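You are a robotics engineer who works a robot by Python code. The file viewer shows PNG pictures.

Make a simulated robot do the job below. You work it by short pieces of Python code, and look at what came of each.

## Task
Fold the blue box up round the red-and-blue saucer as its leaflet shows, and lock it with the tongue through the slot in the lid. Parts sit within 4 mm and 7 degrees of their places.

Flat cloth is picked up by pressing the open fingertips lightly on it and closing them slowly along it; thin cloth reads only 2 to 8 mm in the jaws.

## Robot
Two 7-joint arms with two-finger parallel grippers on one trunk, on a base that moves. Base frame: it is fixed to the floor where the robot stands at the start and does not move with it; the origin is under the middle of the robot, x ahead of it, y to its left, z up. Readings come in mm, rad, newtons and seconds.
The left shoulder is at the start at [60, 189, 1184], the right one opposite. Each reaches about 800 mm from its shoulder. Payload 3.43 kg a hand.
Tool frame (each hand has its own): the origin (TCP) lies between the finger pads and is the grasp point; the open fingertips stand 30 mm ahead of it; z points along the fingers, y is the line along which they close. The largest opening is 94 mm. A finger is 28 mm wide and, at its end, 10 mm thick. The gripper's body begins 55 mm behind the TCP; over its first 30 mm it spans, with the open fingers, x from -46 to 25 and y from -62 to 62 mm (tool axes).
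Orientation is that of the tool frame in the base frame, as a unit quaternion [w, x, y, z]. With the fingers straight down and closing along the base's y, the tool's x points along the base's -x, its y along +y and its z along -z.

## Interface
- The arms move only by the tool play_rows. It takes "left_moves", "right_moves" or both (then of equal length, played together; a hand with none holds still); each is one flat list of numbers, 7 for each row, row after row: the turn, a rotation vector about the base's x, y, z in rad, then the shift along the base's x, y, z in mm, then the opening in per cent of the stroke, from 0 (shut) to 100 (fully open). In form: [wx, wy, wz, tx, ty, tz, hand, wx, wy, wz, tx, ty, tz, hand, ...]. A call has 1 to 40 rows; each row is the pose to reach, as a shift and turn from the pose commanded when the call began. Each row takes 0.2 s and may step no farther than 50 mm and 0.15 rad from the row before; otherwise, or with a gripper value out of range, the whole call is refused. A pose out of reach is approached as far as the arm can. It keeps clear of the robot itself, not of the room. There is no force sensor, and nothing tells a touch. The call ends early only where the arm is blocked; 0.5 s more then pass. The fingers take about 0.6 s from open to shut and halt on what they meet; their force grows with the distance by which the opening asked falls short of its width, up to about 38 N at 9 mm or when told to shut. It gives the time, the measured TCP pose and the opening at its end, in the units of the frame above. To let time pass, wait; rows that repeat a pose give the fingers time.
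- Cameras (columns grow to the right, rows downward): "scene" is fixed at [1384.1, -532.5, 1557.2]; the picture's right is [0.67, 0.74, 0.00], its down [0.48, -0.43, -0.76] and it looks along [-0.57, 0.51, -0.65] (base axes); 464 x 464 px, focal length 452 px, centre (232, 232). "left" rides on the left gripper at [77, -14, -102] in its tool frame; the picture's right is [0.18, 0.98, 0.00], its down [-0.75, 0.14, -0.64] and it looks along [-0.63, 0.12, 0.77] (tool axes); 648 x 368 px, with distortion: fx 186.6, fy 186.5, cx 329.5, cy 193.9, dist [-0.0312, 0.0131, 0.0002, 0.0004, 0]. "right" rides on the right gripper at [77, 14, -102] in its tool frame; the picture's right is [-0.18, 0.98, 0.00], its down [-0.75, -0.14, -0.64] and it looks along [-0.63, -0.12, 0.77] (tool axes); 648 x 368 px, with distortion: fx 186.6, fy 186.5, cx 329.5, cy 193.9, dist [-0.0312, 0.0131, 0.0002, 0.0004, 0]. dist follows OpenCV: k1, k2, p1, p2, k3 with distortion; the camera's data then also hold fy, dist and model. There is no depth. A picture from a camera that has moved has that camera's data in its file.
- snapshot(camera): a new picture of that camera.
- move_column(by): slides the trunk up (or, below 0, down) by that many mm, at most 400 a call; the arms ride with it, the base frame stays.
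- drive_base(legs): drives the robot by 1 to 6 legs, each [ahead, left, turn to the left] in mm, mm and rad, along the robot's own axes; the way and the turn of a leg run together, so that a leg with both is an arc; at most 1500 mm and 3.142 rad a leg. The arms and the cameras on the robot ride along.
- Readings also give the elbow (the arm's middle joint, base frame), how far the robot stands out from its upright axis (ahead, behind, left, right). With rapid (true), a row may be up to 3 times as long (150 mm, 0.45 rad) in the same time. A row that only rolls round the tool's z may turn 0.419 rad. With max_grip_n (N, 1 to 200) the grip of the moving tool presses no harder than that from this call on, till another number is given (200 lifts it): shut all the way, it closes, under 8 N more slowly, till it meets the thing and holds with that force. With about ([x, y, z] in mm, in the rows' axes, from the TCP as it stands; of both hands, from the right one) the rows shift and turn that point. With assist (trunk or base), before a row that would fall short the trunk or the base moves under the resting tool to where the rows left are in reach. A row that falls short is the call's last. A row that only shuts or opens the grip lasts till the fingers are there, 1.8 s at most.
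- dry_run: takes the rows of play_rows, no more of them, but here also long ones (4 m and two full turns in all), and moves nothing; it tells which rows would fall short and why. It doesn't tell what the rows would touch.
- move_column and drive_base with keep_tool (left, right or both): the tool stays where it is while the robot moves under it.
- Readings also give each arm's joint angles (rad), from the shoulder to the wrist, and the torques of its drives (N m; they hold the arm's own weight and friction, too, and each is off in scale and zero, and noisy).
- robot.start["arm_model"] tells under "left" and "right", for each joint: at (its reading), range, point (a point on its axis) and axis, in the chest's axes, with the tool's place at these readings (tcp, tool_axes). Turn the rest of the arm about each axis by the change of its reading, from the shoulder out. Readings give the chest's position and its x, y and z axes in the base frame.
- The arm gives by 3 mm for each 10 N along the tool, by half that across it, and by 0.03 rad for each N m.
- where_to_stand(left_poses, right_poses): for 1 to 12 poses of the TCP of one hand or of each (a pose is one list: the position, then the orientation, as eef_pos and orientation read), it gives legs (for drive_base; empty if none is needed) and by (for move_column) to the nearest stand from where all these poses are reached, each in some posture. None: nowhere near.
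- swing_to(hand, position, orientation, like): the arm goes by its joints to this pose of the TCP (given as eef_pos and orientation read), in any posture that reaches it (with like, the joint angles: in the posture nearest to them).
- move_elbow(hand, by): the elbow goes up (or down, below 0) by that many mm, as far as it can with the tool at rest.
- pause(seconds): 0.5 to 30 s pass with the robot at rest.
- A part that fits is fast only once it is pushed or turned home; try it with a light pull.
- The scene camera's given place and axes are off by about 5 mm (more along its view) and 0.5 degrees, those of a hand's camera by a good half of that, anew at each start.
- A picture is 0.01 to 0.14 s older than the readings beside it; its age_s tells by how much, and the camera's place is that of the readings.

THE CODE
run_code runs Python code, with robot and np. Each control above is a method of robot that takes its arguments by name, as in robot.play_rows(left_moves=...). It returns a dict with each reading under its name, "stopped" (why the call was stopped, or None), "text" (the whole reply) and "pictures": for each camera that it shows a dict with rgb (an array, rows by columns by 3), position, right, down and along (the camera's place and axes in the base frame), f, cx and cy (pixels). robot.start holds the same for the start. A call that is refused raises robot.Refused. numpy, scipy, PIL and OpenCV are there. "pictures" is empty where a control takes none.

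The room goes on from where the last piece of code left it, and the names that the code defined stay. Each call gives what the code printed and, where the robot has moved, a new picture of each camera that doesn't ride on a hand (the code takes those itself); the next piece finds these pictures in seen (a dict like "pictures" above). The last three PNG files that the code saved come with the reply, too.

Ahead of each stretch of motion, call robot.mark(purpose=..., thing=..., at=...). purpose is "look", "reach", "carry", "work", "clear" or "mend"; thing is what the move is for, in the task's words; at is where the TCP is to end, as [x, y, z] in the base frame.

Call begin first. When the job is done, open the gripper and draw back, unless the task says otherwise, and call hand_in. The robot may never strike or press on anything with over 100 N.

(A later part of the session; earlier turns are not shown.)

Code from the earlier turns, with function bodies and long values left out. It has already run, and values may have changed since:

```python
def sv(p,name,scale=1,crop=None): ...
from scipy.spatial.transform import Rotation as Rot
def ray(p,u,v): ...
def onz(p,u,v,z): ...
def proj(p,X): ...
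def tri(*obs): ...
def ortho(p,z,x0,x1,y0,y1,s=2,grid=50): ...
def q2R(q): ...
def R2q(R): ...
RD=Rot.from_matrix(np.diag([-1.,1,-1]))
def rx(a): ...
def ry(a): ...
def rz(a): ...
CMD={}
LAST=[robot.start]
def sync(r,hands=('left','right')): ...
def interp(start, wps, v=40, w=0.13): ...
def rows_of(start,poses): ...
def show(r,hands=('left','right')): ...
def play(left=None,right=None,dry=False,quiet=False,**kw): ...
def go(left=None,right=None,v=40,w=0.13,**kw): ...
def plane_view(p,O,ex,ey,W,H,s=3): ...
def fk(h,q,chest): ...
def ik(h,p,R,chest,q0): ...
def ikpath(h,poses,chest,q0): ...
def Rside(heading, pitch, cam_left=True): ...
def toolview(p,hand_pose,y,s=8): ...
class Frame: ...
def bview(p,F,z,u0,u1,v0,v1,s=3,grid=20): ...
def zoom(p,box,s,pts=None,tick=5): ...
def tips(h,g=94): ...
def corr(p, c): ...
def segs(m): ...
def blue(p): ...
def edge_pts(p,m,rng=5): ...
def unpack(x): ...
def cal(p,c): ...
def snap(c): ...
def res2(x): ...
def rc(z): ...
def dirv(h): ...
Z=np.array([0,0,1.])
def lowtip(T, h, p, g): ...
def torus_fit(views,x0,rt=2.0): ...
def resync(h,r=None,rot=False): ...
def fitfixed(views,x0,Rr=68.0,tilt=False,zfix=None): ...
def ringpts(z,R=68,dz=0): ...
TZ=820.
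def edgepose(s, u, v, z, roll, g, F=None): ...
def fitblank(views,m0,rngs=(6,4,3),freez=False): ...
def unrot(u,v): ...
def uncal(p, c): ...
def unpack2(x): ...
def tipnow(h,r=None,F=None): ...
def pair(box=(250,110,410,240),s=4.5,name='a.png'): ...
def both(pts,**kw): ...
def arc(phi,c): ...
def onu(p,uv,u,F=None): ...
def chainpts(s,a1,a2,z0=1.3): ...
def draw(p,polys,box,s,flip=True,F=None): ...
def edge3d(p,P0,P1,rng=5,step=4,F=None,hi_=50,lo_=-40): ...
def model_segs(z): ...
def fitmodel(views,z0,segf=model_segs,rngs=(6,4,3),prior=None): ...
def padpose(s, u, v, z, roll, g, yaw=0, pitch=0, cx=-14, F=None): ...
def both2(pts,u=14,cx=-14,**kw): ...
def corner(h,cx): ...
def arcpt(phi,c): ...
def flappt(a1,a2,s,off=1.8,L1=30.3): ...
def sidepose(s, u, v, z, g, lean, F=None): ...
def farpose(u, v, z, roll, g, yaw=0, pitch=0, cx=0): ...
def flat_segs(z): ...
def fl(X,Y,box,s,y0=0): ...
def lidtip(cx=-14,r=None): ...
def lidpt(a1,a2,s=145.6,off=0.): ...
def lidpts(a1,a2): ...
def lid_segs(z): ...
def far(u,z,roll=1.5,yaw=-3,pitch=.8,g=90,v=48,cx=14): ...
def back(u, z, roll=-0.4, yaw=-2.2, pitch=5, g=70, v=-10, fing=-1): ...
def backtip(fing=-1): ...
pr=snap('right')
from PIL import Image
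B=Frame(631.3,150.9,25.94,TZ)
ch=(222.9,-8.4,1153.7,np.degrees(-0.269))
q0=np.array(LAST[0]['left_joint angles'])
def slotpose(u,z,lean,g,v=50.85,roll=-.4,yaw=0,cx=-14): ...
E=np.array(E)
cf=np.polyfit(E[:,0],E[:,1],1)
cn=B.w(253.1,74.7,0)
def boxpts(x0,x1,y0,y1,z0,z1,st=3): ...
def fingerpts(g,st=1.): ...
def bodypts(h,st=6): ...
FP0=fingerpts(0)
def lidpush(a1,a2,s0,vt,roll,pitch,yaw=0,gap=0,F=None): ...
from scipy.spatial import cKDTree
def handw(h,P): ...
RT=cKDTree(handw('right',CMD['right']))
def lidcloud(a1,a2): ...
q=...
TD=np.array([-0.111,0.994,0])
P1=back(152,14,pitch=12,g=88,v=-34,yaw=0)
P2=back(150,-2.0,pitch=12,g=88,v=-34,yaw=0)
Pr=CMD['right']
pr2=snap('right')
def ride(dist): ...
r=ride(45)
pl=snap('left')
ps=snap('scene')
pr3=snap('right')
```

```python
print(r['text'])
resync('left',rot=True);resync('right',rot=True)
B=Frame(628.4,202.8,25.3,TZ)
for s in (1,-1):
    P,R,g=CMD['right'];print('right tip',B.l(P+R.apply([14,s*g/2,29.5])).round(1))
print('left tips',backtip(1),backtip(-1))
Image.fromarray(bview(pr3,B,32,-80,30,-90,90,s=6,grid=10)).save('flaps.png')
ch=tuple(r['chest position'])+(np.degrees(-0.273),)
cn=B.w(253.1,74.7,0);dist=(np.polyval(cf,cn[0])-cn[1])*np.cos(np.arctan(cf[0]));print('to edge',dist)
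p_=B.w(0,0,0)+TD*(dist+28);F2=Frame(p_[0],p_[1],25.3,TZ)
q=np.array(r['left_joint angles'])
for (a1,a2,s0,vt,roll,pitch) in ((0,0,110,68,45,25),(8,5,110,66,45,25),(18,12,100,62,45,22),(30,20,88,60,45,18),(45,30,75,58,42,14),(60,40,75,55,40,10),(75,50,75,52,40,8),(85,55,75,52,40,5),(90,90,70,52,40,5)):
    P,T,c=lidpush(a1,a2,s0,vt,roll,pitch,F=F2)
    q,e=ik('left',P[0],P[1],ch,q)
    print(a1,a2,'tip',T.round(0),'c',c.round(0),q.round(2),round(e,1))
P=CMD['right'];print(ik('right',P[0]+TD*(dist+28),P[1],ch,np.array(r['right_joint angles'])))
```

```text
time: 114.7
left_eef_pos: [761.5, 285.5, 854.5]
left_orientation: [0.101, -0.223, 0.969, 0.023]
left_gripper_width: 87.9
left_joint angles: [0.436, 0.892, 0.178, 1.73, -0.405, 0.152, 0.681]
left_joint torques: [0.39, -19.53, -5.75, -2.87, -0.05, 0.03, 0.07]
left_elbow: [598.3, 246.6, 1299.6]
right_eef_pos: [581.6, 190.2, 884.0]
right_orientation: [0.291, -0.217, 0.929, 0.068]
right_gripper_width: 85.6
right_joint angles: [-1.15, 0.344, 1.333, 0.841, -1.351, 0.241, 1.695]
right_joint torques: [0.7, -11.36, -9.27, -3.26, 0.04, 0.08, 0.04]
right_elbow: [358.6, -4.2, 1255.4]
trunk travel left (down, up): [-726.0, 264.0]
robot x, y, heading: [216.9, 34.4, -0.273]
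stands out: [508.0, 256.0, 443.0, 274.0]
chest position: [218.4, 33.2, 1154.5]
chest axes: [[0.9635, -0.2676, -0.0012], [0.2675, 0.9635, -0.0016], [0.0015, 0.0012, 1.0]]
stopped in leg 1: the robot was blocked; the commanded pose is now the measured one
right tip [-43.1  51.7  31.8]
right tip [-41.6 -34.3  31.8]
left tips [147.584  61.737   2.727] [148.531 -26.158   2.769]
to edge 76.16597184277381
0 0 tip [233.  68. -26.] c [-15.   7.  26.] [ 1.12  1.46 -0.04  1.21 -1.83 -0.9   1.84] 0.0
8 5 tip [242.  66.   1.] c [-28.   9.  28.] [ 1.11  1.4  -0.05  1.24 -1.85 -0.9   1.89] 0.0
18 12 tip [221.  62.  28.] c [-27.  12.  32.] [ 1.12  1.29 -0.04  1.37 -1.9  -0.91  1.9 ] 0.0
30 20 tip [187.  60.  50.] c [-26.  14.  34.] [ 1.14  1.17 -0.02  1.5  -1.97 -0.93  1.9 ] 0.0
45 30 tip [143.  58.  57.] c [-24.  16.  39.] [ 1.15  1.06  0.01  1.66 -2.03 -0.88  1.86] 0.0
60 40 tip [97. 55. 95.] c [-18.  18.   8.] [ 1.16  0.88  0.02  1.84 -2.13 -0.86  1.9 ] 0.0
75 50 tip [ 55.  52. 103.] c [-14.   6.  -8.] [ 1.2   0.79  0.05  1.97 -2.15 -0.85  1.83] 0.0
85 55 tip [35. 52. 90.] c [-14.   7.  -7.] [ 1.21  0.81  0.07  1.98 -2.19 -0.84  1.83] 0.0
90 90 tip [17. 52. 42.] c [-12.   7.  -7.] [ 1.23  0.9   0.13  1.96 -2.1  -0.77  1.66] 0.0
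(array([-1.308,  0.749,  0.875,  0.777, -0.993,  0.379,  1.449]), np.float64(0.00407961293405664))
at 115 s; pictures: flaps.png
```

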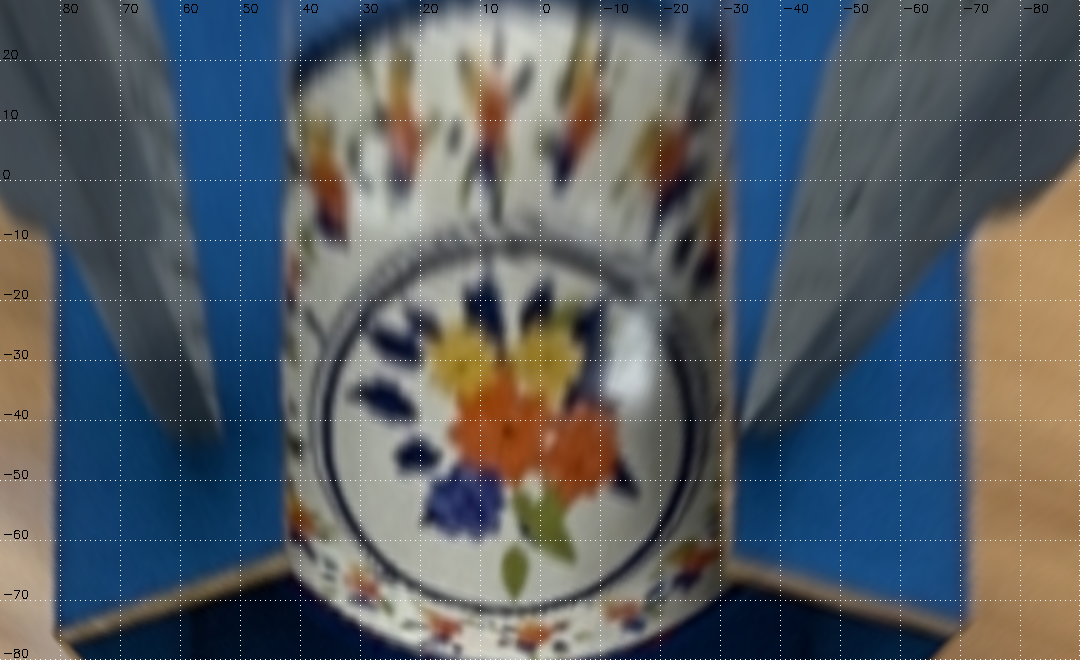

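```python
pL,RL,gL=CMD['left'];pR,RR,gR=CMD['right']
D=106.
pLd=pL+np.array([0,0,-4.6])
Lr=[(pL+[0,0,-2.5],RL,gL),(pLd,RL,gL)];Rr=[(pR+[0,0,-.5],RR,gR)]*2
for d,dr in ((4,0),(10,3),(20,12),(32,24),(44,36),(52,44)):
    Lr.append((pLd+TD*d,RL,gL));Rr.append((pR+[0,0,-.5]+TD*dr,RR,gR))
play(Lr+[(pLd+TD*D,RL,gL)],Rr+[(pR+TD*(D-8),RR,gR)],dry=True)
robot.mark(purpose='carry',thing='blue box, slid till its lid overhangs the table edge',at=list((pLd+TD*D).round()))
play(Lr,Rr)
pl=snap('left');ps=snap('scene');pr4=snap('right')
z=fitmodel([pl,ps],[628.4-5.5,202.8+49,25.3,0,0],lid_segs)
B=Frame(*z[:3],TZ)
Image.fromarray(bview(pr4,B,32,-80,30,-90,90,s=6,grid=10)).save('flaps.png')
Image.fromarray(pr4['rgb'][::-1,::-1]).resize((1296,736),Image.LANCZOS).save('right_big.png')
print(LAST[0]['left_joint torques'])
```

```text
right hand would fall short: row 9 (row 9: the arm would meet the robot's body; short by 30.0 mm and 0.0 rad; no clear posture reaches the last pose from here; it does with the base -71.0 mm ahead and 71.0 to the left; it does with the tool turned by [0.192, 0.087, 0.157] rad about the base axes; with assist the robot looks for a place from which the rows are in reach)
left pos [756.1 336.8 852.9] err [ 0.4 -0.4  3. ] rot err [0. 0. 0.] w 87.8 q [ 0.56  0.94  0.11  1.74 -0.21  0.15  0.36]
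right pos [575.3 234.5 883.8] err [-1.4  0.6  0.3] rot err [-0.  -0.   0.1] w 85.6 q [-1.23  0.51  1.13  0.84 -1.22  0.3   1.63]
t 116.8 stopped None
fit [626.8 245.7  26.4  -0.5   0.5] [89, 122] 0.1 [ 0.4 -0.   0.  -0.4  0.   0.7]
[2.37, -15.14, -4.34, -2.18, -0.1, 0.22, 0.01]
at 117 s; pictures: scene, flaps.png, right_big.png
```

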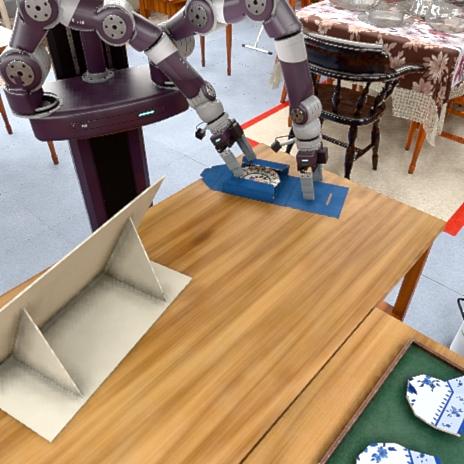

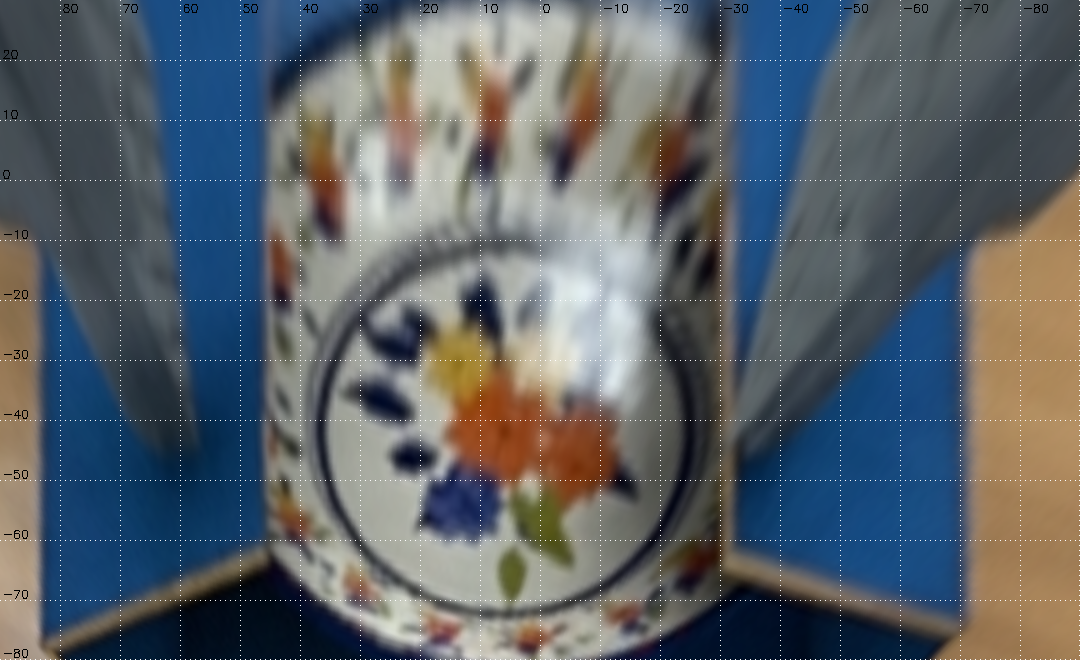

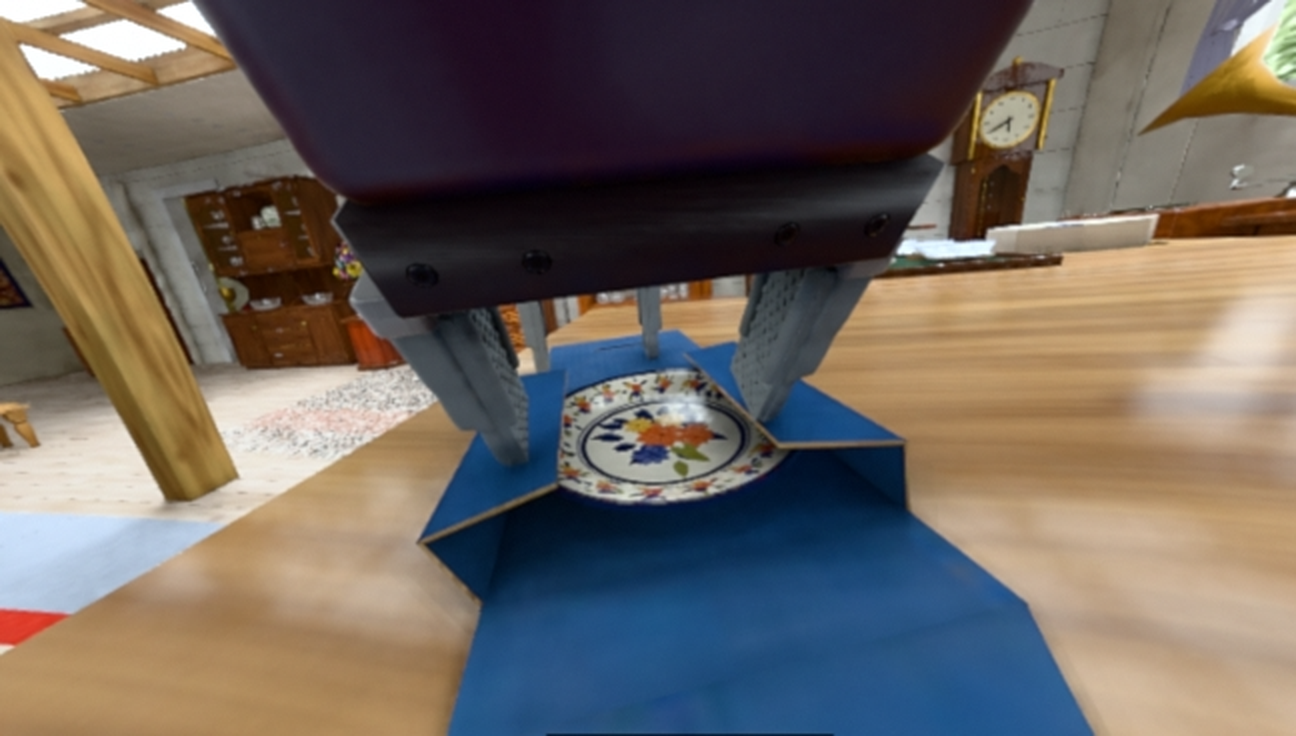

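```python
print('left tips',backtip(1),backtip(-1))
for s in (1,-1):
    P,R,g=CMD['right'];print('right tip',B.l(P+R.apply([14,s*g/2,29.5])).round(1))
TA=np.array([0.994,0.111,0])
C=B.w(-42,5,0)
def rigid(P,th,sh): return (rz(th).apply(P[0]-C)+C+sh,rz(th)*P[1],P[2])
TH=10.;SH=TD*17-TA*12
o=rz(TH).apply(B.w(0,0,0)-C)+C+SH;F2=Frame(o[0],o[1],26.4+TH,TZ);print(o)
def over(F,u,v):
    p=F.w(u,v,0);return round(-(np.polyval(cf,p[0])-p[1])*np.cos(np.arctan(cf[0])),1), round(-(p[0]-(512-.112*p[1]))*.994,1)
for uv in ((253.1,74.7),(225,74.7),(75,75),(0,0),(-75,75),(-154.5,0),(-154.5,-14),(-154.5,-24),(-154.5,40)): print(uv,over(B,*uv),over(F2,*uv))
L0,R0=CMD['left'],CMD['right']
Lr=[];Rr=[]
for t,k in ((.05,.3),(.14,.6),(.26,.9),(.39,1),(.52,1),(.65,1),(.78,1),(.9,1),(1,1)):
    p_,R_r,g=rigid(L0,TH*t*1.06,SH*t*1.06);Lr.append((p_,rz(TH*t)*L0[1],88-20*k))
    p_,R_r,g=rigid(R0,TH*t,SH*t);Rr.append((p_+R_r.apply([0,-1,0])*7*k,R_r,g))
play(Lr,Rr,dry=True)
ch=tuple(LAST[0]['chest position'])+(np.degrees(-0.273),)
q=np.array([0.85,0.94,0.89,0.88,1.6,0.65,-1.43])
for (a1,a2,s0,vt,roll,pitch) in ((0,0,118,68,42,25),(8,5,118,66,42,25),(18,12,105,62,42,22),(30,20,90,60,42,18),(45,30,75,58,42,14),(60,40,75,55,40,10),(75,50,75,52,40,8),(85,55,75,52,40,5),(90,90,70,52,40,5)):
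    P,T,c=lidpush(a1,a2,s0,vt,roll,pitch,F=F2)
    q,e=ik('left',P[0],P[1],ch,q)
    print(a1,a2,'tip',T.round(0),'c',c.round(0),q.round(2),round(e,1))
```

```text
left tips [149.138  68.013   1.127] [148.356 -19.784   1.169]
right tip [-44.6  54.8  31.3]
right tip [-44.8 -31.2  31.3]
[609.895 267.928 820.   ]
(253.1, 74.7) (np.float64(-29.2), np.float64(-353.7)) (np.float64(28.7), np.float64(-309.0))
(225, 74.7) (np.float64(-39.1), np.float64(-327.3)) (np.float64(14.4), np.float64(-284.6))
(75, 75) (np.float64(-91.6), np.float64(-186.2)) (np.float64(-61.6), np.float64(-154.6))
(0, 0) (np.float64(-188.2), np.float64(-141.4)) (np.float64(-164.4), np.float64(-127.1))
(-75, 75) (np.float64(-144.4), np.float64(-45.3)) (np.float64(-138.0), np.float64(-24.7))
(-154.5, 0) (np.float64(-242.6), np.float64(3.7)) (np.float64(-243.0), np.float64(6.7))
(-154.5, -14) (np.float64(-255.7), np.float64(-1.1)) (np.float64(-255.0), np.float64(-0.3))
(-154.5, -24) (np.float64(-265.1), np.float64(-4.5)) (np.float64(-263.6), np.float64(-5.3))
(-154.5, 40) (np.float64(-205.2), np.float64(17.4)) (np.float64(-208.5), np.float64(26.7))
every row is in reach
0 0 tip [241.  68. -28.] c [-16.   7.  28.] [ 1.14  0.94  0.85  0.9   1.51  0.76 -1.38] 0.0
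8 5 tip [251.  66.   1.] c [-28.   9.  30.] [ 1.13  0.87  0.83  0.95  1.47  0.76 -1.32] 0.0
18 12 tip [226.  62.  28.] c [-29.  12.  35.] [ 1.13  0.74  0.85  1.07  1.4   0.77 -1.29] 0.0
30 20 tip [189.  60.  49.] c [-27.  14.  37.] [ 1.15  0.6   0.88  1.21  1.33  0.79 -1.27] 0.0
45 30 tip [143.  58.  57.] c [-24.  16.  39.] [ 1.17  0.49  0.92  1.35  1.28  0.8  -1.29] 0.0
60 40 tip [97. 55. 95.] c [-18.  18.   8.] [ 1.17  0.3   0.91  1.56  1.17  0.79 -1.23] 0.0
75 50 tip [ 55.  52. 103.] c [-14.   6.  -8.] [ 1.2   0.18  0.95  1.69  1.16  0.79 -1.27] 0.0
85 55 tip [35. 52. 90.] c [-14.   7.  -7.] [ 1.21  0.2   0.96  1.7   1.12  0.79 -1.28] 0.0
90 90 tip [17. 52. 42.] c [-12.   7.  -7.] [ 1.23  0.28  1.09  1.62  1.22  0.74 -1.45] 0.0
at 117 s; pictures: scene
```

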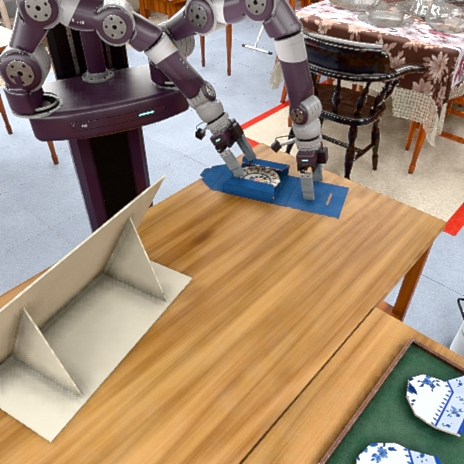

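```python
SH=TD*17-TA*20
Lr=[];Rr=[]
for t,k in ((.05,.3),(.14,.6),(.26,.9),(.39,1),(.52,1),(.65,1),(.78,1),(.9,1),(1,1)):
    p_,R_r,g=rigid(L0,TH*t*1.06,SH*t*1.1);Lr.append((p_,rz(TH*t)*L0[1],88-20*k))
    p_,R_r,g=rigid(R0,TH*t,SH*t);Rr.append((p_+R_r.apply([0,-1,0])*7*k,R_r,g))
d=play(Lr,Rr,dry=True)
if 'every row' in d['text']:
    robot.mark(purpose='carry',thing='blue box, slid till its lid overhangs the table edge',at=list(Lr[-1][0].round()))
    play(Lr,Rr)
    pl=snap('left');ps=snap('scene');pr5=snap('right')
    z=fitmodel([pl,ps],[603,267,36.4,0,0],lid_segs,rngs=(9,6,4,3))
    B=Frame(*z[:3],TZ)
    for uv in ((253.1,74.7),(225,74.7),(0,0),(-154.5,0),(-154.5,-14)): print(uv,over(B,*uv))
    Image.fromarray(np.vstack([pr5['rgb'][::-1,::-1],pl['rgb'][::-1,::-1]])).resize((1296,1472),Image.LANCZOS).save('cmp.png')
    Image.fromarray(bview(pl,B,0.5,140,290,-10,140,s=6,grid=10)).save('corner.png')
    Image.fromarray(zoom(ps,(180,110,400,240),6,None,0)).save('sc.png')
```

```text
every row is in reach
left pos [710.  378.9 854.4] err [ 0.5 -3.7  4.5] rot err [-0.4 -0.9  0.2] w 68.5 q [ 0.7   0.83  0.26  1.78 -0.44  0.07  0.64]
right pos [558.3 241.2 883.4] err [-0.5  0.  -0.1] rot err [ 0.3 -0.  -0.1] w 85.6 q [-1.22  0.45  1.2   0.85 -1.31  0.18  1.57]
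t 119.0 stopped None
fit [611.4 259.3  34.4  -0.5   0.5] [93, 121] 0.12 [ 0.5  0.4  0.7 -0.5 -0.4  0.1]
(253.1, 74.7) (np.float64(13.8), np.float64(-316.0))
(225, 74.7) (np.float64(0.3), np.float64(-291.1))
(0, 0) (np.float64(-173.1), np.float64(-127.7))
(-154.5, 0) (np.float64(-247.1), np.float64(8.7))
(-154.5, -14) (np.float64(-259.4), np.float64(2.1))
at 119 s; pictures: scene, cmp.png, corner.png, sc.png
```

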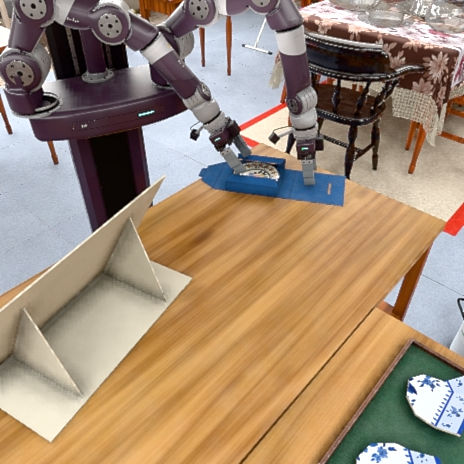

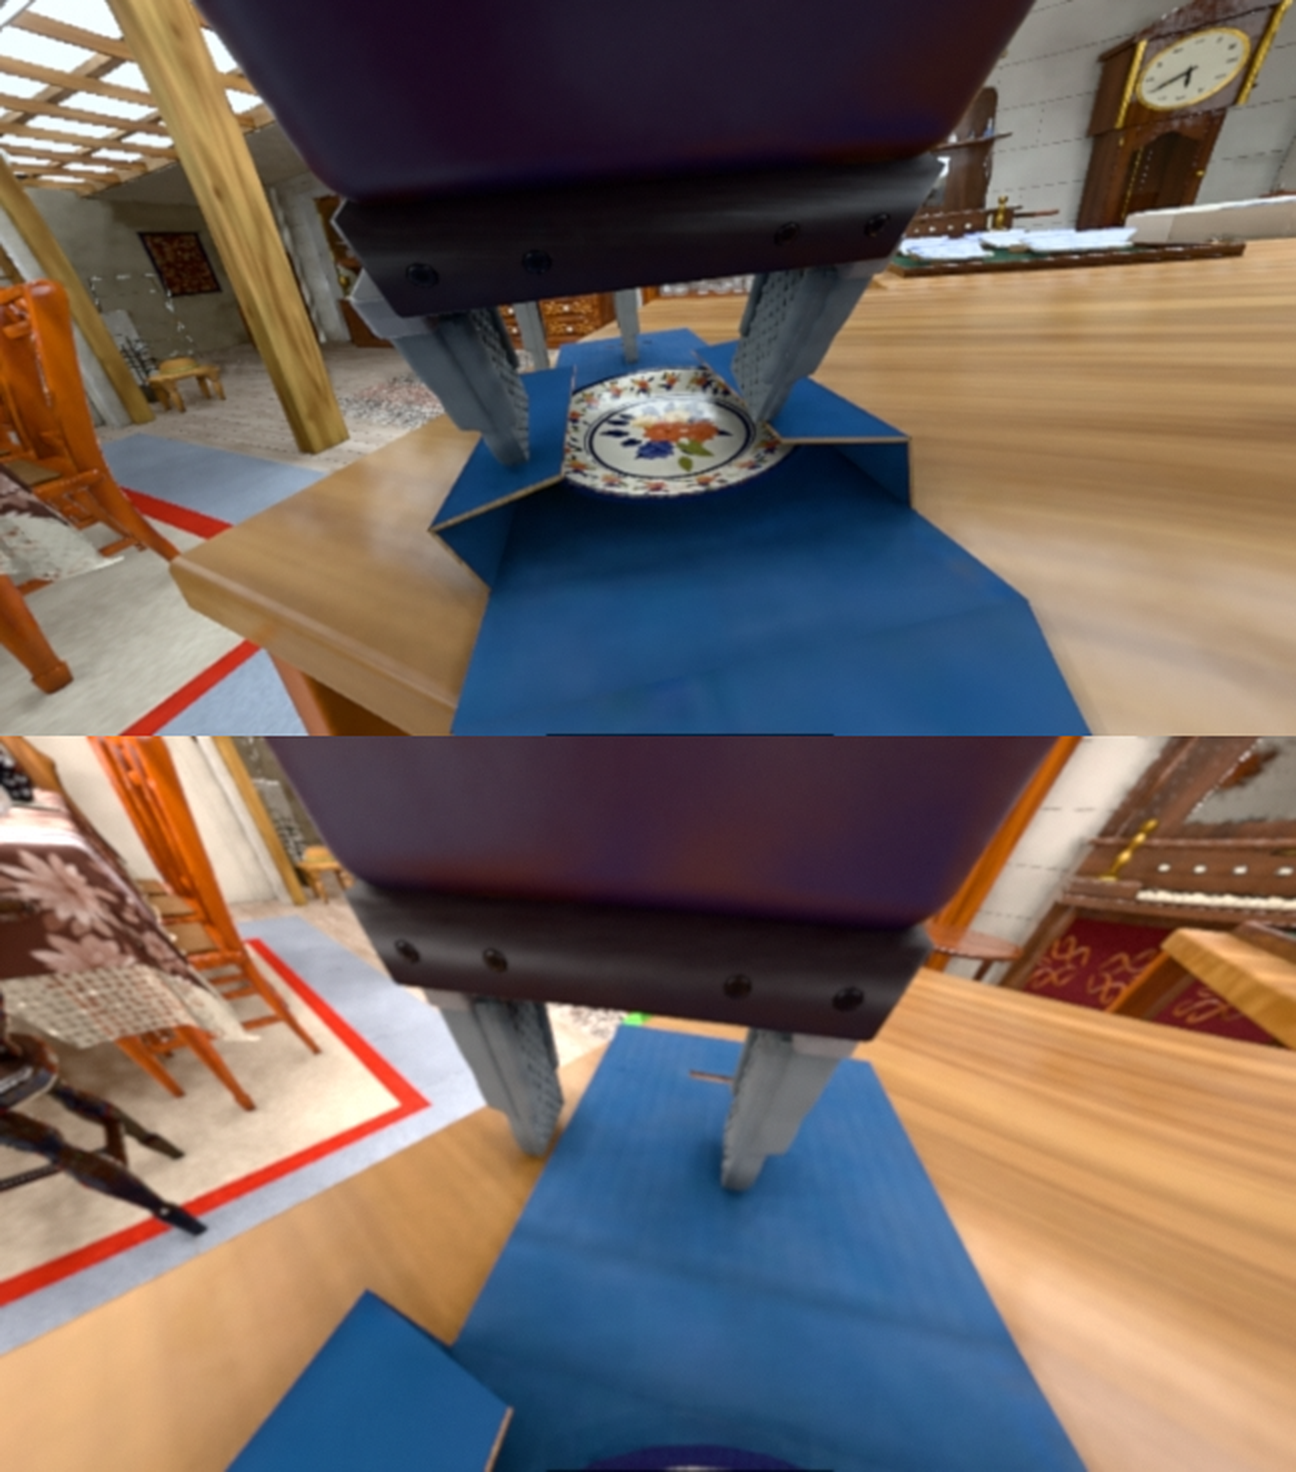

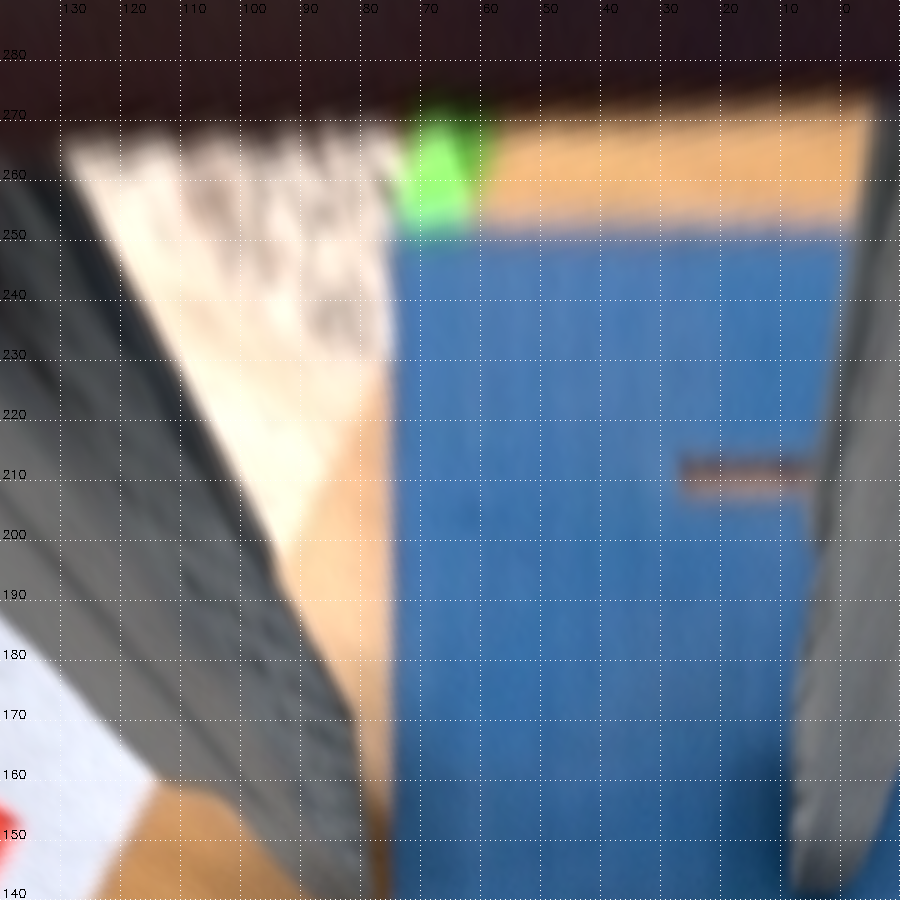

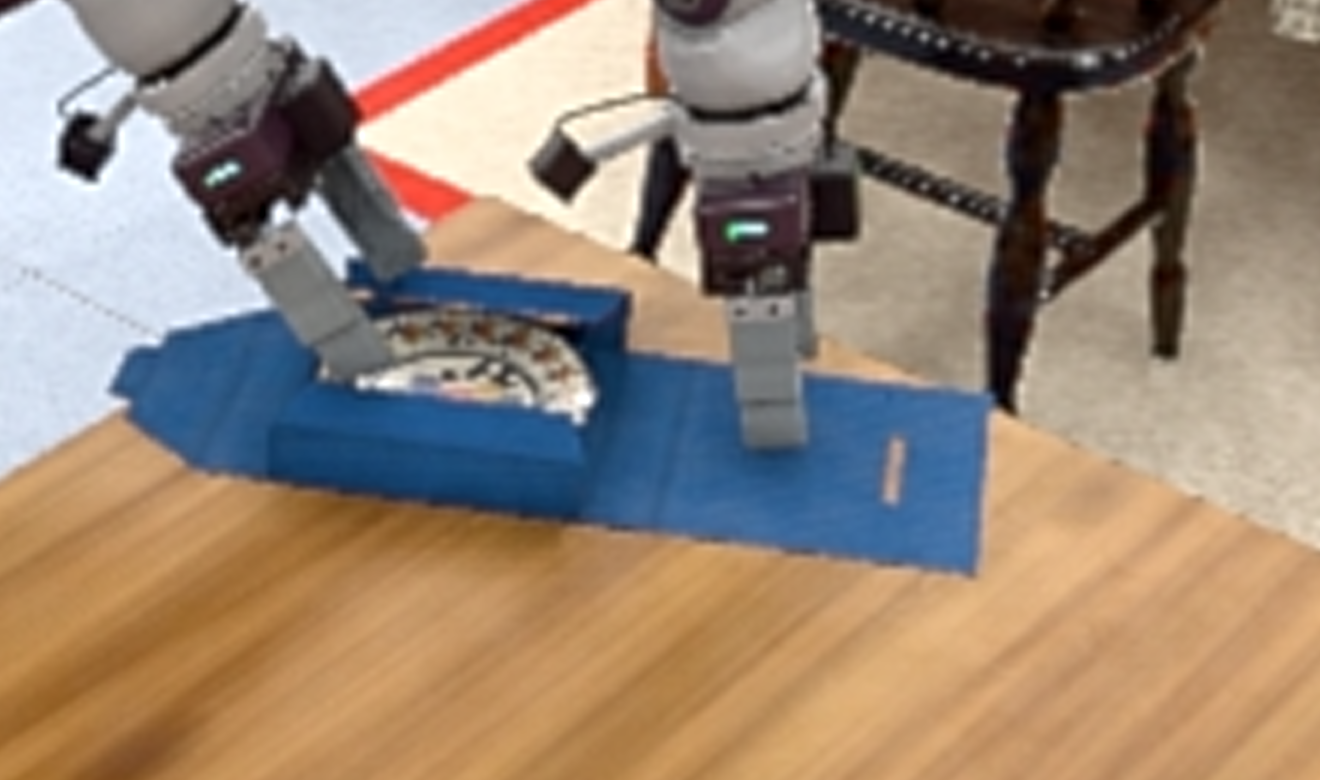

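```python
def tabclear(P,F=None):
    F=F or B;X=F.l(P[0]+P[1].apply(np.vstack([fingerpts(P[2],1.5),bodypts('left')])))
    sd=(X[:,1]-(75-.56*(X[:,0]-231)))*np.cos(np.radians(29.2))
    d=np.where((sd>0)&(X[:,2]>0),np.hypot(sd,X[:,2]),np.maximum(sd,X[:,2]));return d.min()
def lidpush2(a1,a2,st,vt,roll,pitch,yaw=0,gap=0,F=None):
    # st: place of the finger tip's centre along the lid; the hand is moved along the lid's normal till it touches
    F=F or B;Rl=rz(yaw)*rx(-roll)*ry(-pitch)*RD
    ph=np.radians(a1+a2);n=np.array([np.sin(ph),0,-np.cos(ph)]);e=np.array([np.cos(ph),0,np.sin(ph)])
    X=Rl.apply(FP0-[0,0,29.5]);m=(X[:,1]+vt<=74.7)&(X@e+st<=145.6)
    d=np.where(m,X@n,1e9);k=d<d.min()+.2
    u,z=lidpt(a1,a2,st,1.3+gap-d.min());T=np.array([u,vt,z])
    return (F.w(T-Rl.apply([0,0,29.5])),F.R*Rl,0),T,FP0[k].mean(0),(X[k]@e).mean()+st
ch=tuple(LAST[0]['chest position'])+(np.degrees(-0.273),)
RT=cKDTree(handw('right',CMD['right']))
q=np.array([1.14,0.94,0.85,0.9,1.51,0.76,-1.38])
for (st,vt,roll,pitch,yaw) in ((150,75,42,15,-29),(152,74,42,20,-29),(152,74,45,25,-20),(155,73,45,25,-10),(158,72,45,25,0),(150,74,45,20,-15),(148,75,45,15,-20)):
    P,T,c,s=lidpush2(0,0,st,vt,roll,pitch,yaw)
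    q,e=ik('left',P[0],P[1],ch,q)
    print((st,vt,roll,pitch,yaw),'tip',T.round(0),'c',c.round(0),'s',round(s),q.round(2),round(e,1),'table',round(tabclear(P),1))
P,R,g=CMD['right']
for s in (1,-1): print('right tip',B.l(P+R.apply([14,s*g/2,29.5])).round(1))
Image.fromarray(zoom(pr5,(220,130,300,190),14,None,0)[::-1,::-1]).save('rf.png')
```

```text
(150, 75, 42, 15, -29) tip [258.  75. -12.] c [  2. -10.  22.] s 145 [ 1.07  1.48 -0.21  1.21  0.86  0.94 -1.17] 40.6 table 3.0
(152, 74, 42, 20, -29) tip [260.  74. -11.] c [  4. -10.  22.] s 145 [ 1.09  1.49 -0.21  1.22  0.94  0.94 -1.23] 31.9 table 2.4
(152, 74, 45, 25, -20) tip [260.  74. -12.] c [  3. -10.  21.] s 145 [ 1.13  1.5  -0.21  1.3   1.15  0.94 -1.3 ] 14.0 table -0.1
(155, 73, 45, 25, -10) tip [262.  73. -14.] c [  5. -10.  17.] s 145 [ 1.14  1.48 -0.19  1.36  1.31  0.91 -1.33] 0.0 table -1.2
(158, 72, 45, 25, 0) tip [266.  72. -22.] c [ 12. -14.   4.] s 137 [ 1.12  1.43 -0.14  1.48  1.57  0.81 -1.47] 0.0 table -1.8
(150, 74, 45, 20, -15) tip [258.  74. -13.] c [  2. -10.  20.] s 145 [ 1.12  1.5  -0.21  1.28  1.11  0.94 -1.2 ] 11.9 table -1.3
(148, 75, 45, 15, -20) tip [256.  75. -12.] c [  0. -10.  22.] s 145 [ 1.1   1.49 -0.21  1.25  0.97  0.94 -1.14] 31.1 table 0.3
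right tip [-49.7  57.9  31.3]
right tip [-46.9 -28.   31.3]
at 119 s; pictures: rf.png
```

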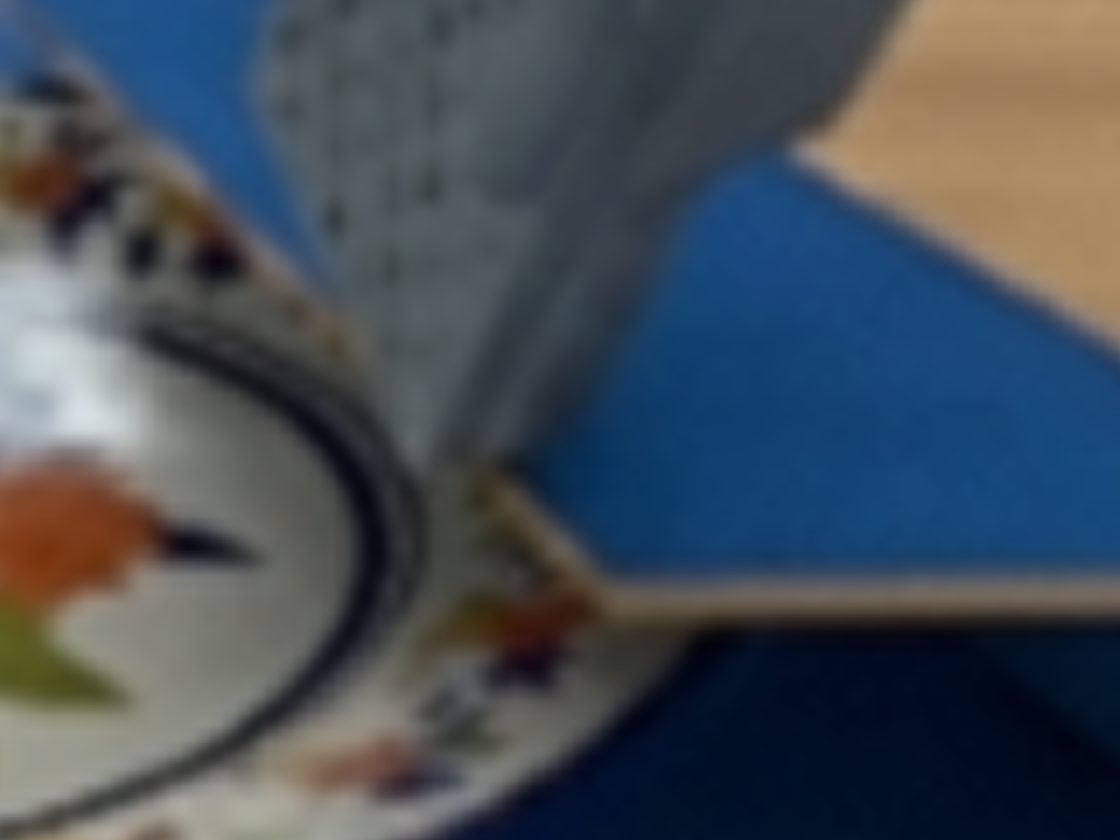

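```python
im=draw(pr5,[chainpts(1,90,90),chainpts(-1,90,90)],(180,80,470,230),5)
Image.fromarray(im).save('chain.png')
print(chainpts(1,90,90).round(1))
Image.fromarray(bview(pr5,B,32,-90,30,-90,100,s=6,grid=10)).save('flaps.png')
```

```text
[[-73.4  75.    1.3]
 [-73.4  75.   31.6]
 [-61.4  35.2  31.6]
 [ 61.4  35.2  31.6]
 [ 73.4  75.   31.6]
 [ 73.4  75.    1.3]]
at 119 s; pictures: chain.png, flaps.png
```

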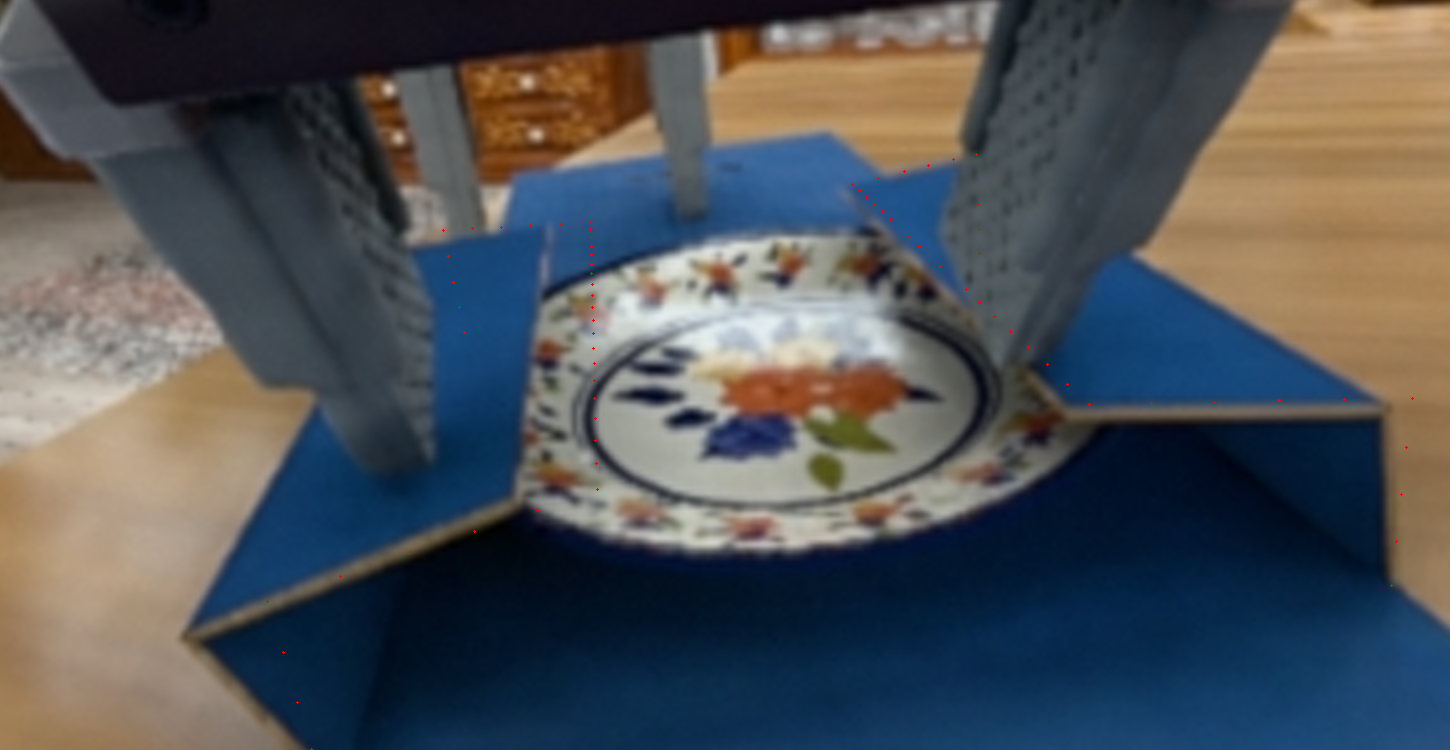

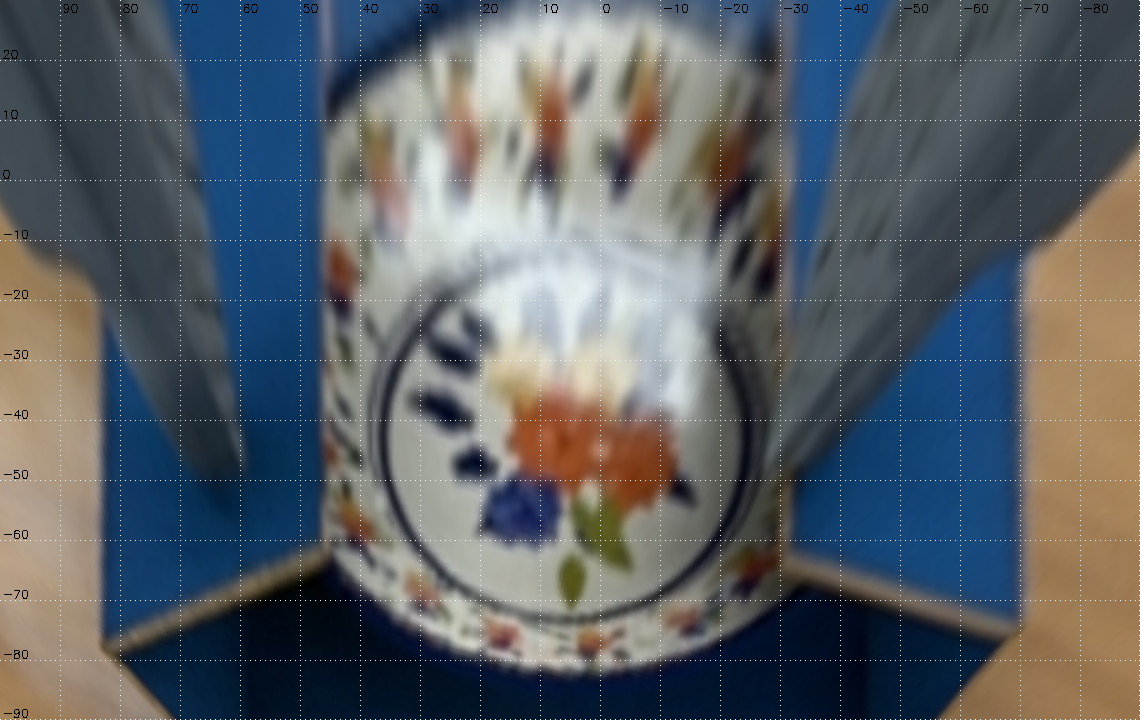

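```python
KEY=np.array([ # a1,a2,st,vt,roll,pitch,yaw
 (0,0,149,75,46,8,-29),(5,3,148,75,46,8,-29),(10,6,140,73,46,8,-24),(18,12,120,68,45,10,-16),(30,20,100,63,44,10,-8),
 (45,30,80,59,42,10,0),(60,40,72,56,40,8,0),(75,50,72,54,40,6,0),(85,55,72,53,40,5,0),(90,60,72,52,40,5,0),(90,90,70,52,40,5,0)],float)
def keyat(ph):
    f=KEY[:,0]+KEY[:,1];return [np.interp(ph,f,KEY[:,i]) for i in range(7)]
q=np.array([1.12,1.46,-0.04,1.21,-1.83,-0.9,1.84])
for ph in (0,4,8,12,16,23,30,40,50,62,75,88,100,112,125,140,150,180):
    P,T,c,s=lidpush2(*keyat(ph));q,e=ik('left',P[0],P[1],ch,q)
    print(ph,'tip',T.round(0),'c',c.round(0),'s',round(s),q.round(2),round(e,1),'table',round(tabclear(P),1),'hands',RT.query(handw('left',P))[0].min().round())
H0=lidpush2(*keyat(0),gap=4)[0]
out=B.R.apply([np.sin(np.radians(29.2)),np.cos(np.radians(29.2)),0])
pre=(H0[0]+out*14+Z*0,H0[1],0)
p0,R0_,g0=CMD['left']
def mixR(a,b,t): return Rot.from_rotvec((b*a.inv()).as_rotvec()*t)*a
app=[(p0+Z*22+out*4,mixR(R0_,H0[1],.12),55,25),(pre[0]+Z*50+out*6,mixR(R0_,H0[1],.8),10,30),(pre[0]+Z*16+out*4,H0[1],0,25),pre+(16,)]
rows=interp(CMD['left'],app)
print(len(rows),[round(tabclear(P)) for P in rows])
d=play(rows+[H0]+[lidpush2(*keyat(ph))[0] for ph in (8,16,30,50,75,100,125)],dry=True)
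```

```text
0 tip [256.  75. -12.] c [  2. -10.  23.] s 145 [ 1.09  1.87 -0.21  0.34 -2.46 -1.55  2.35] 19.0 table 4.1 hands 239.0
4 tip [256.  75.   1.] c [  3. -10.  24.] s 144 [ 1.09  1.85 -0.21  0.34 -2.46 -1.57  2.36] 16.6 table 7.3 hands 241.0
8 tip [256.  75.  12.] c [  4. -10.  24.] s 144 [ 1.09  1.83 -0.21  0.34 -2.46 -1.6   2.37] 13.9 table 15.1 hands 244.0
12 tip [251.  74.  21.] c [  1. -10.  21.] s 144 [ 1.09  1.83 -0.21  0.34 -2.44 -1.61  2.4 ] 4.7 table 18.7 hands 237.0
16 tip [246.  73.  30.] c [ -2. -10.  18.] s 145 [ 1.1   1.63 -0.12  0.59 -2.43 -1.49  2.33] 0.0 table 23.7 hands 230.0
23 tip [234.  70.  43.] c [ 13. -10.  19.] s 122 [ 1.11  1.37  0.02  0.92 -2.36 -1.29  2.22] 0.0 table 33.9 hands 207.0
30 tip [221.  68.  51.] c [ 14. -10.  14.] s 115 [ 1.12  1.21  0.1   1.12 -2.29 -1.16  2.15] 0.0 table 42.6 hands 184.0
40 tip [209.  66.  61.] c [ 14. -14.   5.] s 114 [ 1.12  1.09  0.16  1.27 -2.22 -1.07  2.11] 0.0 table 52.5 hands 165.0
50 tip [193.  63.  72.] c [ 14. -14.  -1.] s 111 [ 1.12  0.97  0.21  1.42 -2.15 -0.98  2.06] 0.0 table 63.7 hands 144.0
62 tip [173.  61.  85.] c [ 14. -14.  -6.] s 111 [ 1.13  0.84  0.27  1.56 -2.06 -0.9   2.  ] 0.0 table 76.3 hands 124.0
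75 tip [149.  59.  93.] c [ 14. -14. -12.] s 111 [ 1.13  0.72  0.33  1.71 -1.95 -0.82  1.92] 0.0 table 84.9 hands 100.0
88 tip [121.  57. 102.] c [ 14. -14. -14.] s 115 [ 1.14  0.63  0.36  1.81 -1.95 -0.8   1.88] 0.0 table 94.0 hands 82.0
100 tip [ 95.  56. 103.] c [14. 10. 19.] s 75 [ 1.14  0.57  0.39  1.89 -1.94 -0.77  1.83] 0.0 table 95.3 hands 65.0
112 tip [ 76.  55. 104.] c [14. 10. 29.] s 70 [ 1.15  0.53  0.41  1.94 -1.94 -0.77  1.8 ] 0.0 table 96.7 hands 55.0
125 tip [ 56.  54. 101.] c [14. 10. 30.] s 74 [ 1.16  0.51  0.44  1.99 -1.93 -0.75  1.75] 0.0 table 93.9 hands 41.0
140 tip [33. 53. 92.] c [14. 10. 30.] s 78 [ 1.18  0.49  0.49  2.02 -1.9  -0.74  1.67] 0.0 table 84.8 hands 27.0
150 tip [20. 52. 82.] c [14. 10. 30.] s 80 [ 1.19  0.48  0.54  2.04 -1.85 -0.72  1.59] 0.0 table 75.1 hands 23.0
180 tip [ 5. 52. 42.] c [13. 10. 30.] s 83 [ 1.21  0.56  0.65  1.97 -1.73 -0.7   1.42] 0.0 table 35.1 hands 17.0
11 [17, 15, 15, 16, 23, 33, 44, 32, 23, 20, 18]
left hand would fall short: row 6, 7, 8, 9, 10, 11, 12, 13, 14, 15 (row 6: joint 6 at its end (1 is at the shoulder); short by 16.0 mm and 0.07 rad; another posture of the arm reaches the last pose; with assist the robot looks for a place from which the rows are in reach)
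at 119 s; pictures: scene
```

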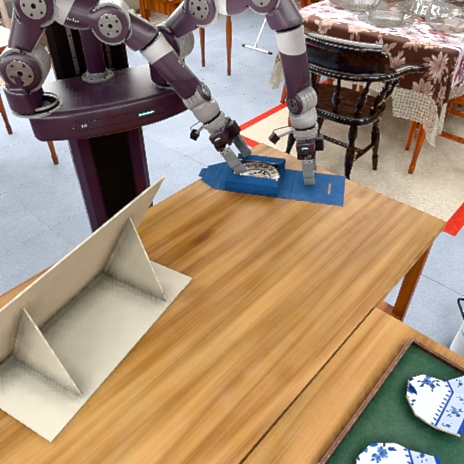

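```python
BL=bodypts('left')
def bodyclear(P,a1=0,a2=0):
    X=B.l(P[0]+P[1].apply(BL));sd=(X[:,1]-(75-.56*(X[:,0]-231)))*np.cos(np.radians(29.2))
    d=np.where((sd>0)&(X[:,2]>0),np.hypot(sd,X[:,2]),np.maximum(sd,X[:,2])).min()
    return round(d),round(cKDTree(lidcloud(a1,a2)).query(B.w(X))[0].min())
q00=np.array([1.14,0.94,0.85,0.9,1.51,0.76,-1.38])
for roll,pitch,yaw in ((45,35,0),(45,45,0),(50,45,0),(55,45,0),(45,45,-10),(40,45,-10),(35,50,-15),(50,35,0),(45,35,-10),(55,55,0),(60,50,0)):
    best=None
    for st in range(146,176,3):
        for vt in range(62,80,1):
            Rl=rz(yaw)*rx(-roll)*ry(-pitch)*RD
            X=Rl.apply(FP0[::3]-[0,0,29.5])+[107.5+st,vt,0];m=(X[:,1]<=74.7)&(X[:,0]<=253.1)
            if not m.any(): continue
            k=np.argmax(np.where(m,X[:,2],-1e9));X[:,2]-=X[k,2]
            sd=(X[:,1]-(75-.56*(X[:,0]-231)))*np.cos(np.radians(29.2))
            cl=np.where((sd>0)&(X[:,2]>0),np.hypot(sd,X[:,2]),np.maximum(sd,X[:,2])).min()
            if cl<3: continue
            ins=74.7-X[:,1].min();ov=253.1-X[m][X[m][:,2]>-2.5][:,0].min()
            sc=min(ins,16)+min(ov,14)*1.2
            if best is None or sc>best[0]: best=(sc,st,vt,ins,ov,cl)
    P,T,c,s=lidpush2(0,0,best[1],best[2],roll,pitch,yaw);q,e=ik('left',P[0],P[1],ch,q00)
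    print((roll,pitch,yaw),np.round(best,1),'tip',T.round(0),'c',c.round(0),q.round(2),round(e,1),bodyclear(P))
```

```text
(45, 35, 0) [ 22.1 167.   73.   13.7   7.    3.2] tip [274.  73. -21.] c [ 12. -14.   2.] [ 1.1   0.97  0.92  0.8   1.75  0.78 -1.53] 0.0 (5, 27)
(45, 45, 0) [ 27.8 167.   74.   14.1  11.5   3.2] tip [274.  74. -20.] c [ 10. -14.  -0.] [ 1.08  0.9   1.1   0.76  2.09  0.82 -1.8 ] 0.0 (-14, 2)
(50, 45, 0) [ 28.7 170.   72.   16.1  10.6   3.3] tip [278.  72. -20.] c [ 10. -14.  -2.] [ 1.09  0.97  1.04  0.75  2.06  0.88 -1.73] 0.0 (-15, 2)
(55, 45, 0) [ 26.1 170.   72.   16.    8.5   3.5] tip [278.  72. -19.] c [ 12. -14.  -0.] [ 1.12  1.01  1.08  0.65  2.01  0.94 -1.63] 0.0 (-16, 4)
(45, 45, -10) [ 22.7 170.   71.   15.1   6.3   3.2] tip [278.  71. -19.] c [ 10. -14.   2.] [ 1.12  1.01  0.94  0.74  1.81  0.87 -1.67] 0.0 (-12, 20)
(40, 45, -10) [ 25.2 170.   71.   15.1   8.4   3.1] tip [278.  71. -21.] c [  8. -14.   0.] [ 1.1   0.96  0.99  0.74  1.84  0.8  -1.74] 0.0 (-13, 16)
(35, 50, -15) [ 25.6 173.   69.   16.7   8.    3.2] tip [280.  69. -22.] c [  5. -14.  -3.] [ 1.09  0.95  1.05  0.69  1.9   0.8  -1.89] 0.0 (-17, 9)
(50, 35, 0) [ 20.4 170.   71.   15.6   4.    3.2] tip [278.  71. -21.] c [ 12. -14.   2.] [ 1.12  1.04  0.87  0.77  1.74  0.86 -1.48] 0.0 (1, 27)
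(45, 35, -10) [ 17.  170.   70.   14.7   1.9   3.2] tip [278.  70. -20.] c [ 13. -14.   3.] [ 1.13  1.1   0.75  0.75  1.49  0.87 -1.41] 0.0 (7, 45)
(55, 55, 0) [ 30.6 173.   73.   16.3  12.2   3.6] tip [280.  73. -18.] c [ 10. -14.  -5.] [ 1.07  0.97  1.34  0.42  2.27  0.94 -1.76] 0.0 (-31, 1)
(60, 50, 0) [ 27.4 170.   72.   16.5   9.5   3.5] tip [278.  72. -18.] c [ 11. -14.  -1.] [ 1.11  1.03  1.41  0.17  2.04  0.94 -1.49] 0.0 (-23, 2)
at 119 s; pictures: none, as the robot has not moved
```

```python
EA,EB=B.w(231,75,0),B.w(160,114.7,0)   # table's left edge in the world
V_=B.R.apply([0,1,0]);U_=B.R.apply([1,0,0])
p0,R0_,g0=CMD['left'];pR,RR,gR=CMD['right']
Rt=Rot.from_rotvec(U_*np.radians(1.6))*R0_
piv=p0+R0_.apply([14,-39,29.5]);p1=piv-Rt.apply([14,-39,29.5])
Lr=[(p1+V_*3,Rt,g0),(p1+V_*8-U_*1,Rt,g0),(p1+V_*13-U_*2,Rt,g0),(p1+V_*16-U_*3,Rt,g0),(p1+V_*16-U_*3+Z*7,Rt,g0),(p1+V_*22+U_*4+Z*30,Rt,55)]
Rr=[(pR-V_*d+U_*d*.25,rz(d*.2)*RR,gR) for d in (2,4.5,7,9,9,9)]
robot.mark(purpose='carry',thing='blue box, slid till its lid overhangs the table edge',at=list(Lr[3][0].round()))
play(Lr,Rr)
pl=snap('left');ps=snap('scene');pr6=snap('right')
z=fitmodel([pl,ps],[610,261,36.6,0,0],lid_segs,rngs=(9,6,4,3))
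B=Frame(*z[:3],TZ);print(B.l(EA),B.l(EB))
Image.fromarray(bview(pl,B,0.5,140,290,-10,140,s=6,grid=10)).save('corner.png')
Image.fromarray(bview(pr6,B,32,-90,30,-90,100,s=6,grid=10)).save('flaps.png')
```

```text
left pos [700.7 400.  881.8] err [-0.1 -2.2  0.8] rot err [ 0.  -0.   0.1] w 55.5 q [ 0.73  0.76  0.23  1.81 -0.43  0.15  0.58]
right pos [565.2 236.8 883.1] err [-0.6  1.8 -0.4] rot err [-0.   0.1 -0.2] w 85.6 q [-1.2   0.45  1.2   0.86 -1.32  0.15  1.54]
t 120.8 stopped None
fit [609.8 263.5  37.5  -0.6   0.5] [87, 110] 0.12 [ 0.4  0.4 -0.1 -0.4 -0.4  0.1]
[233.347  58.364   0.   ] [164.543 101.759   0.   ]
at 121 s; pictures: scene, corner.png, flaps.png
```

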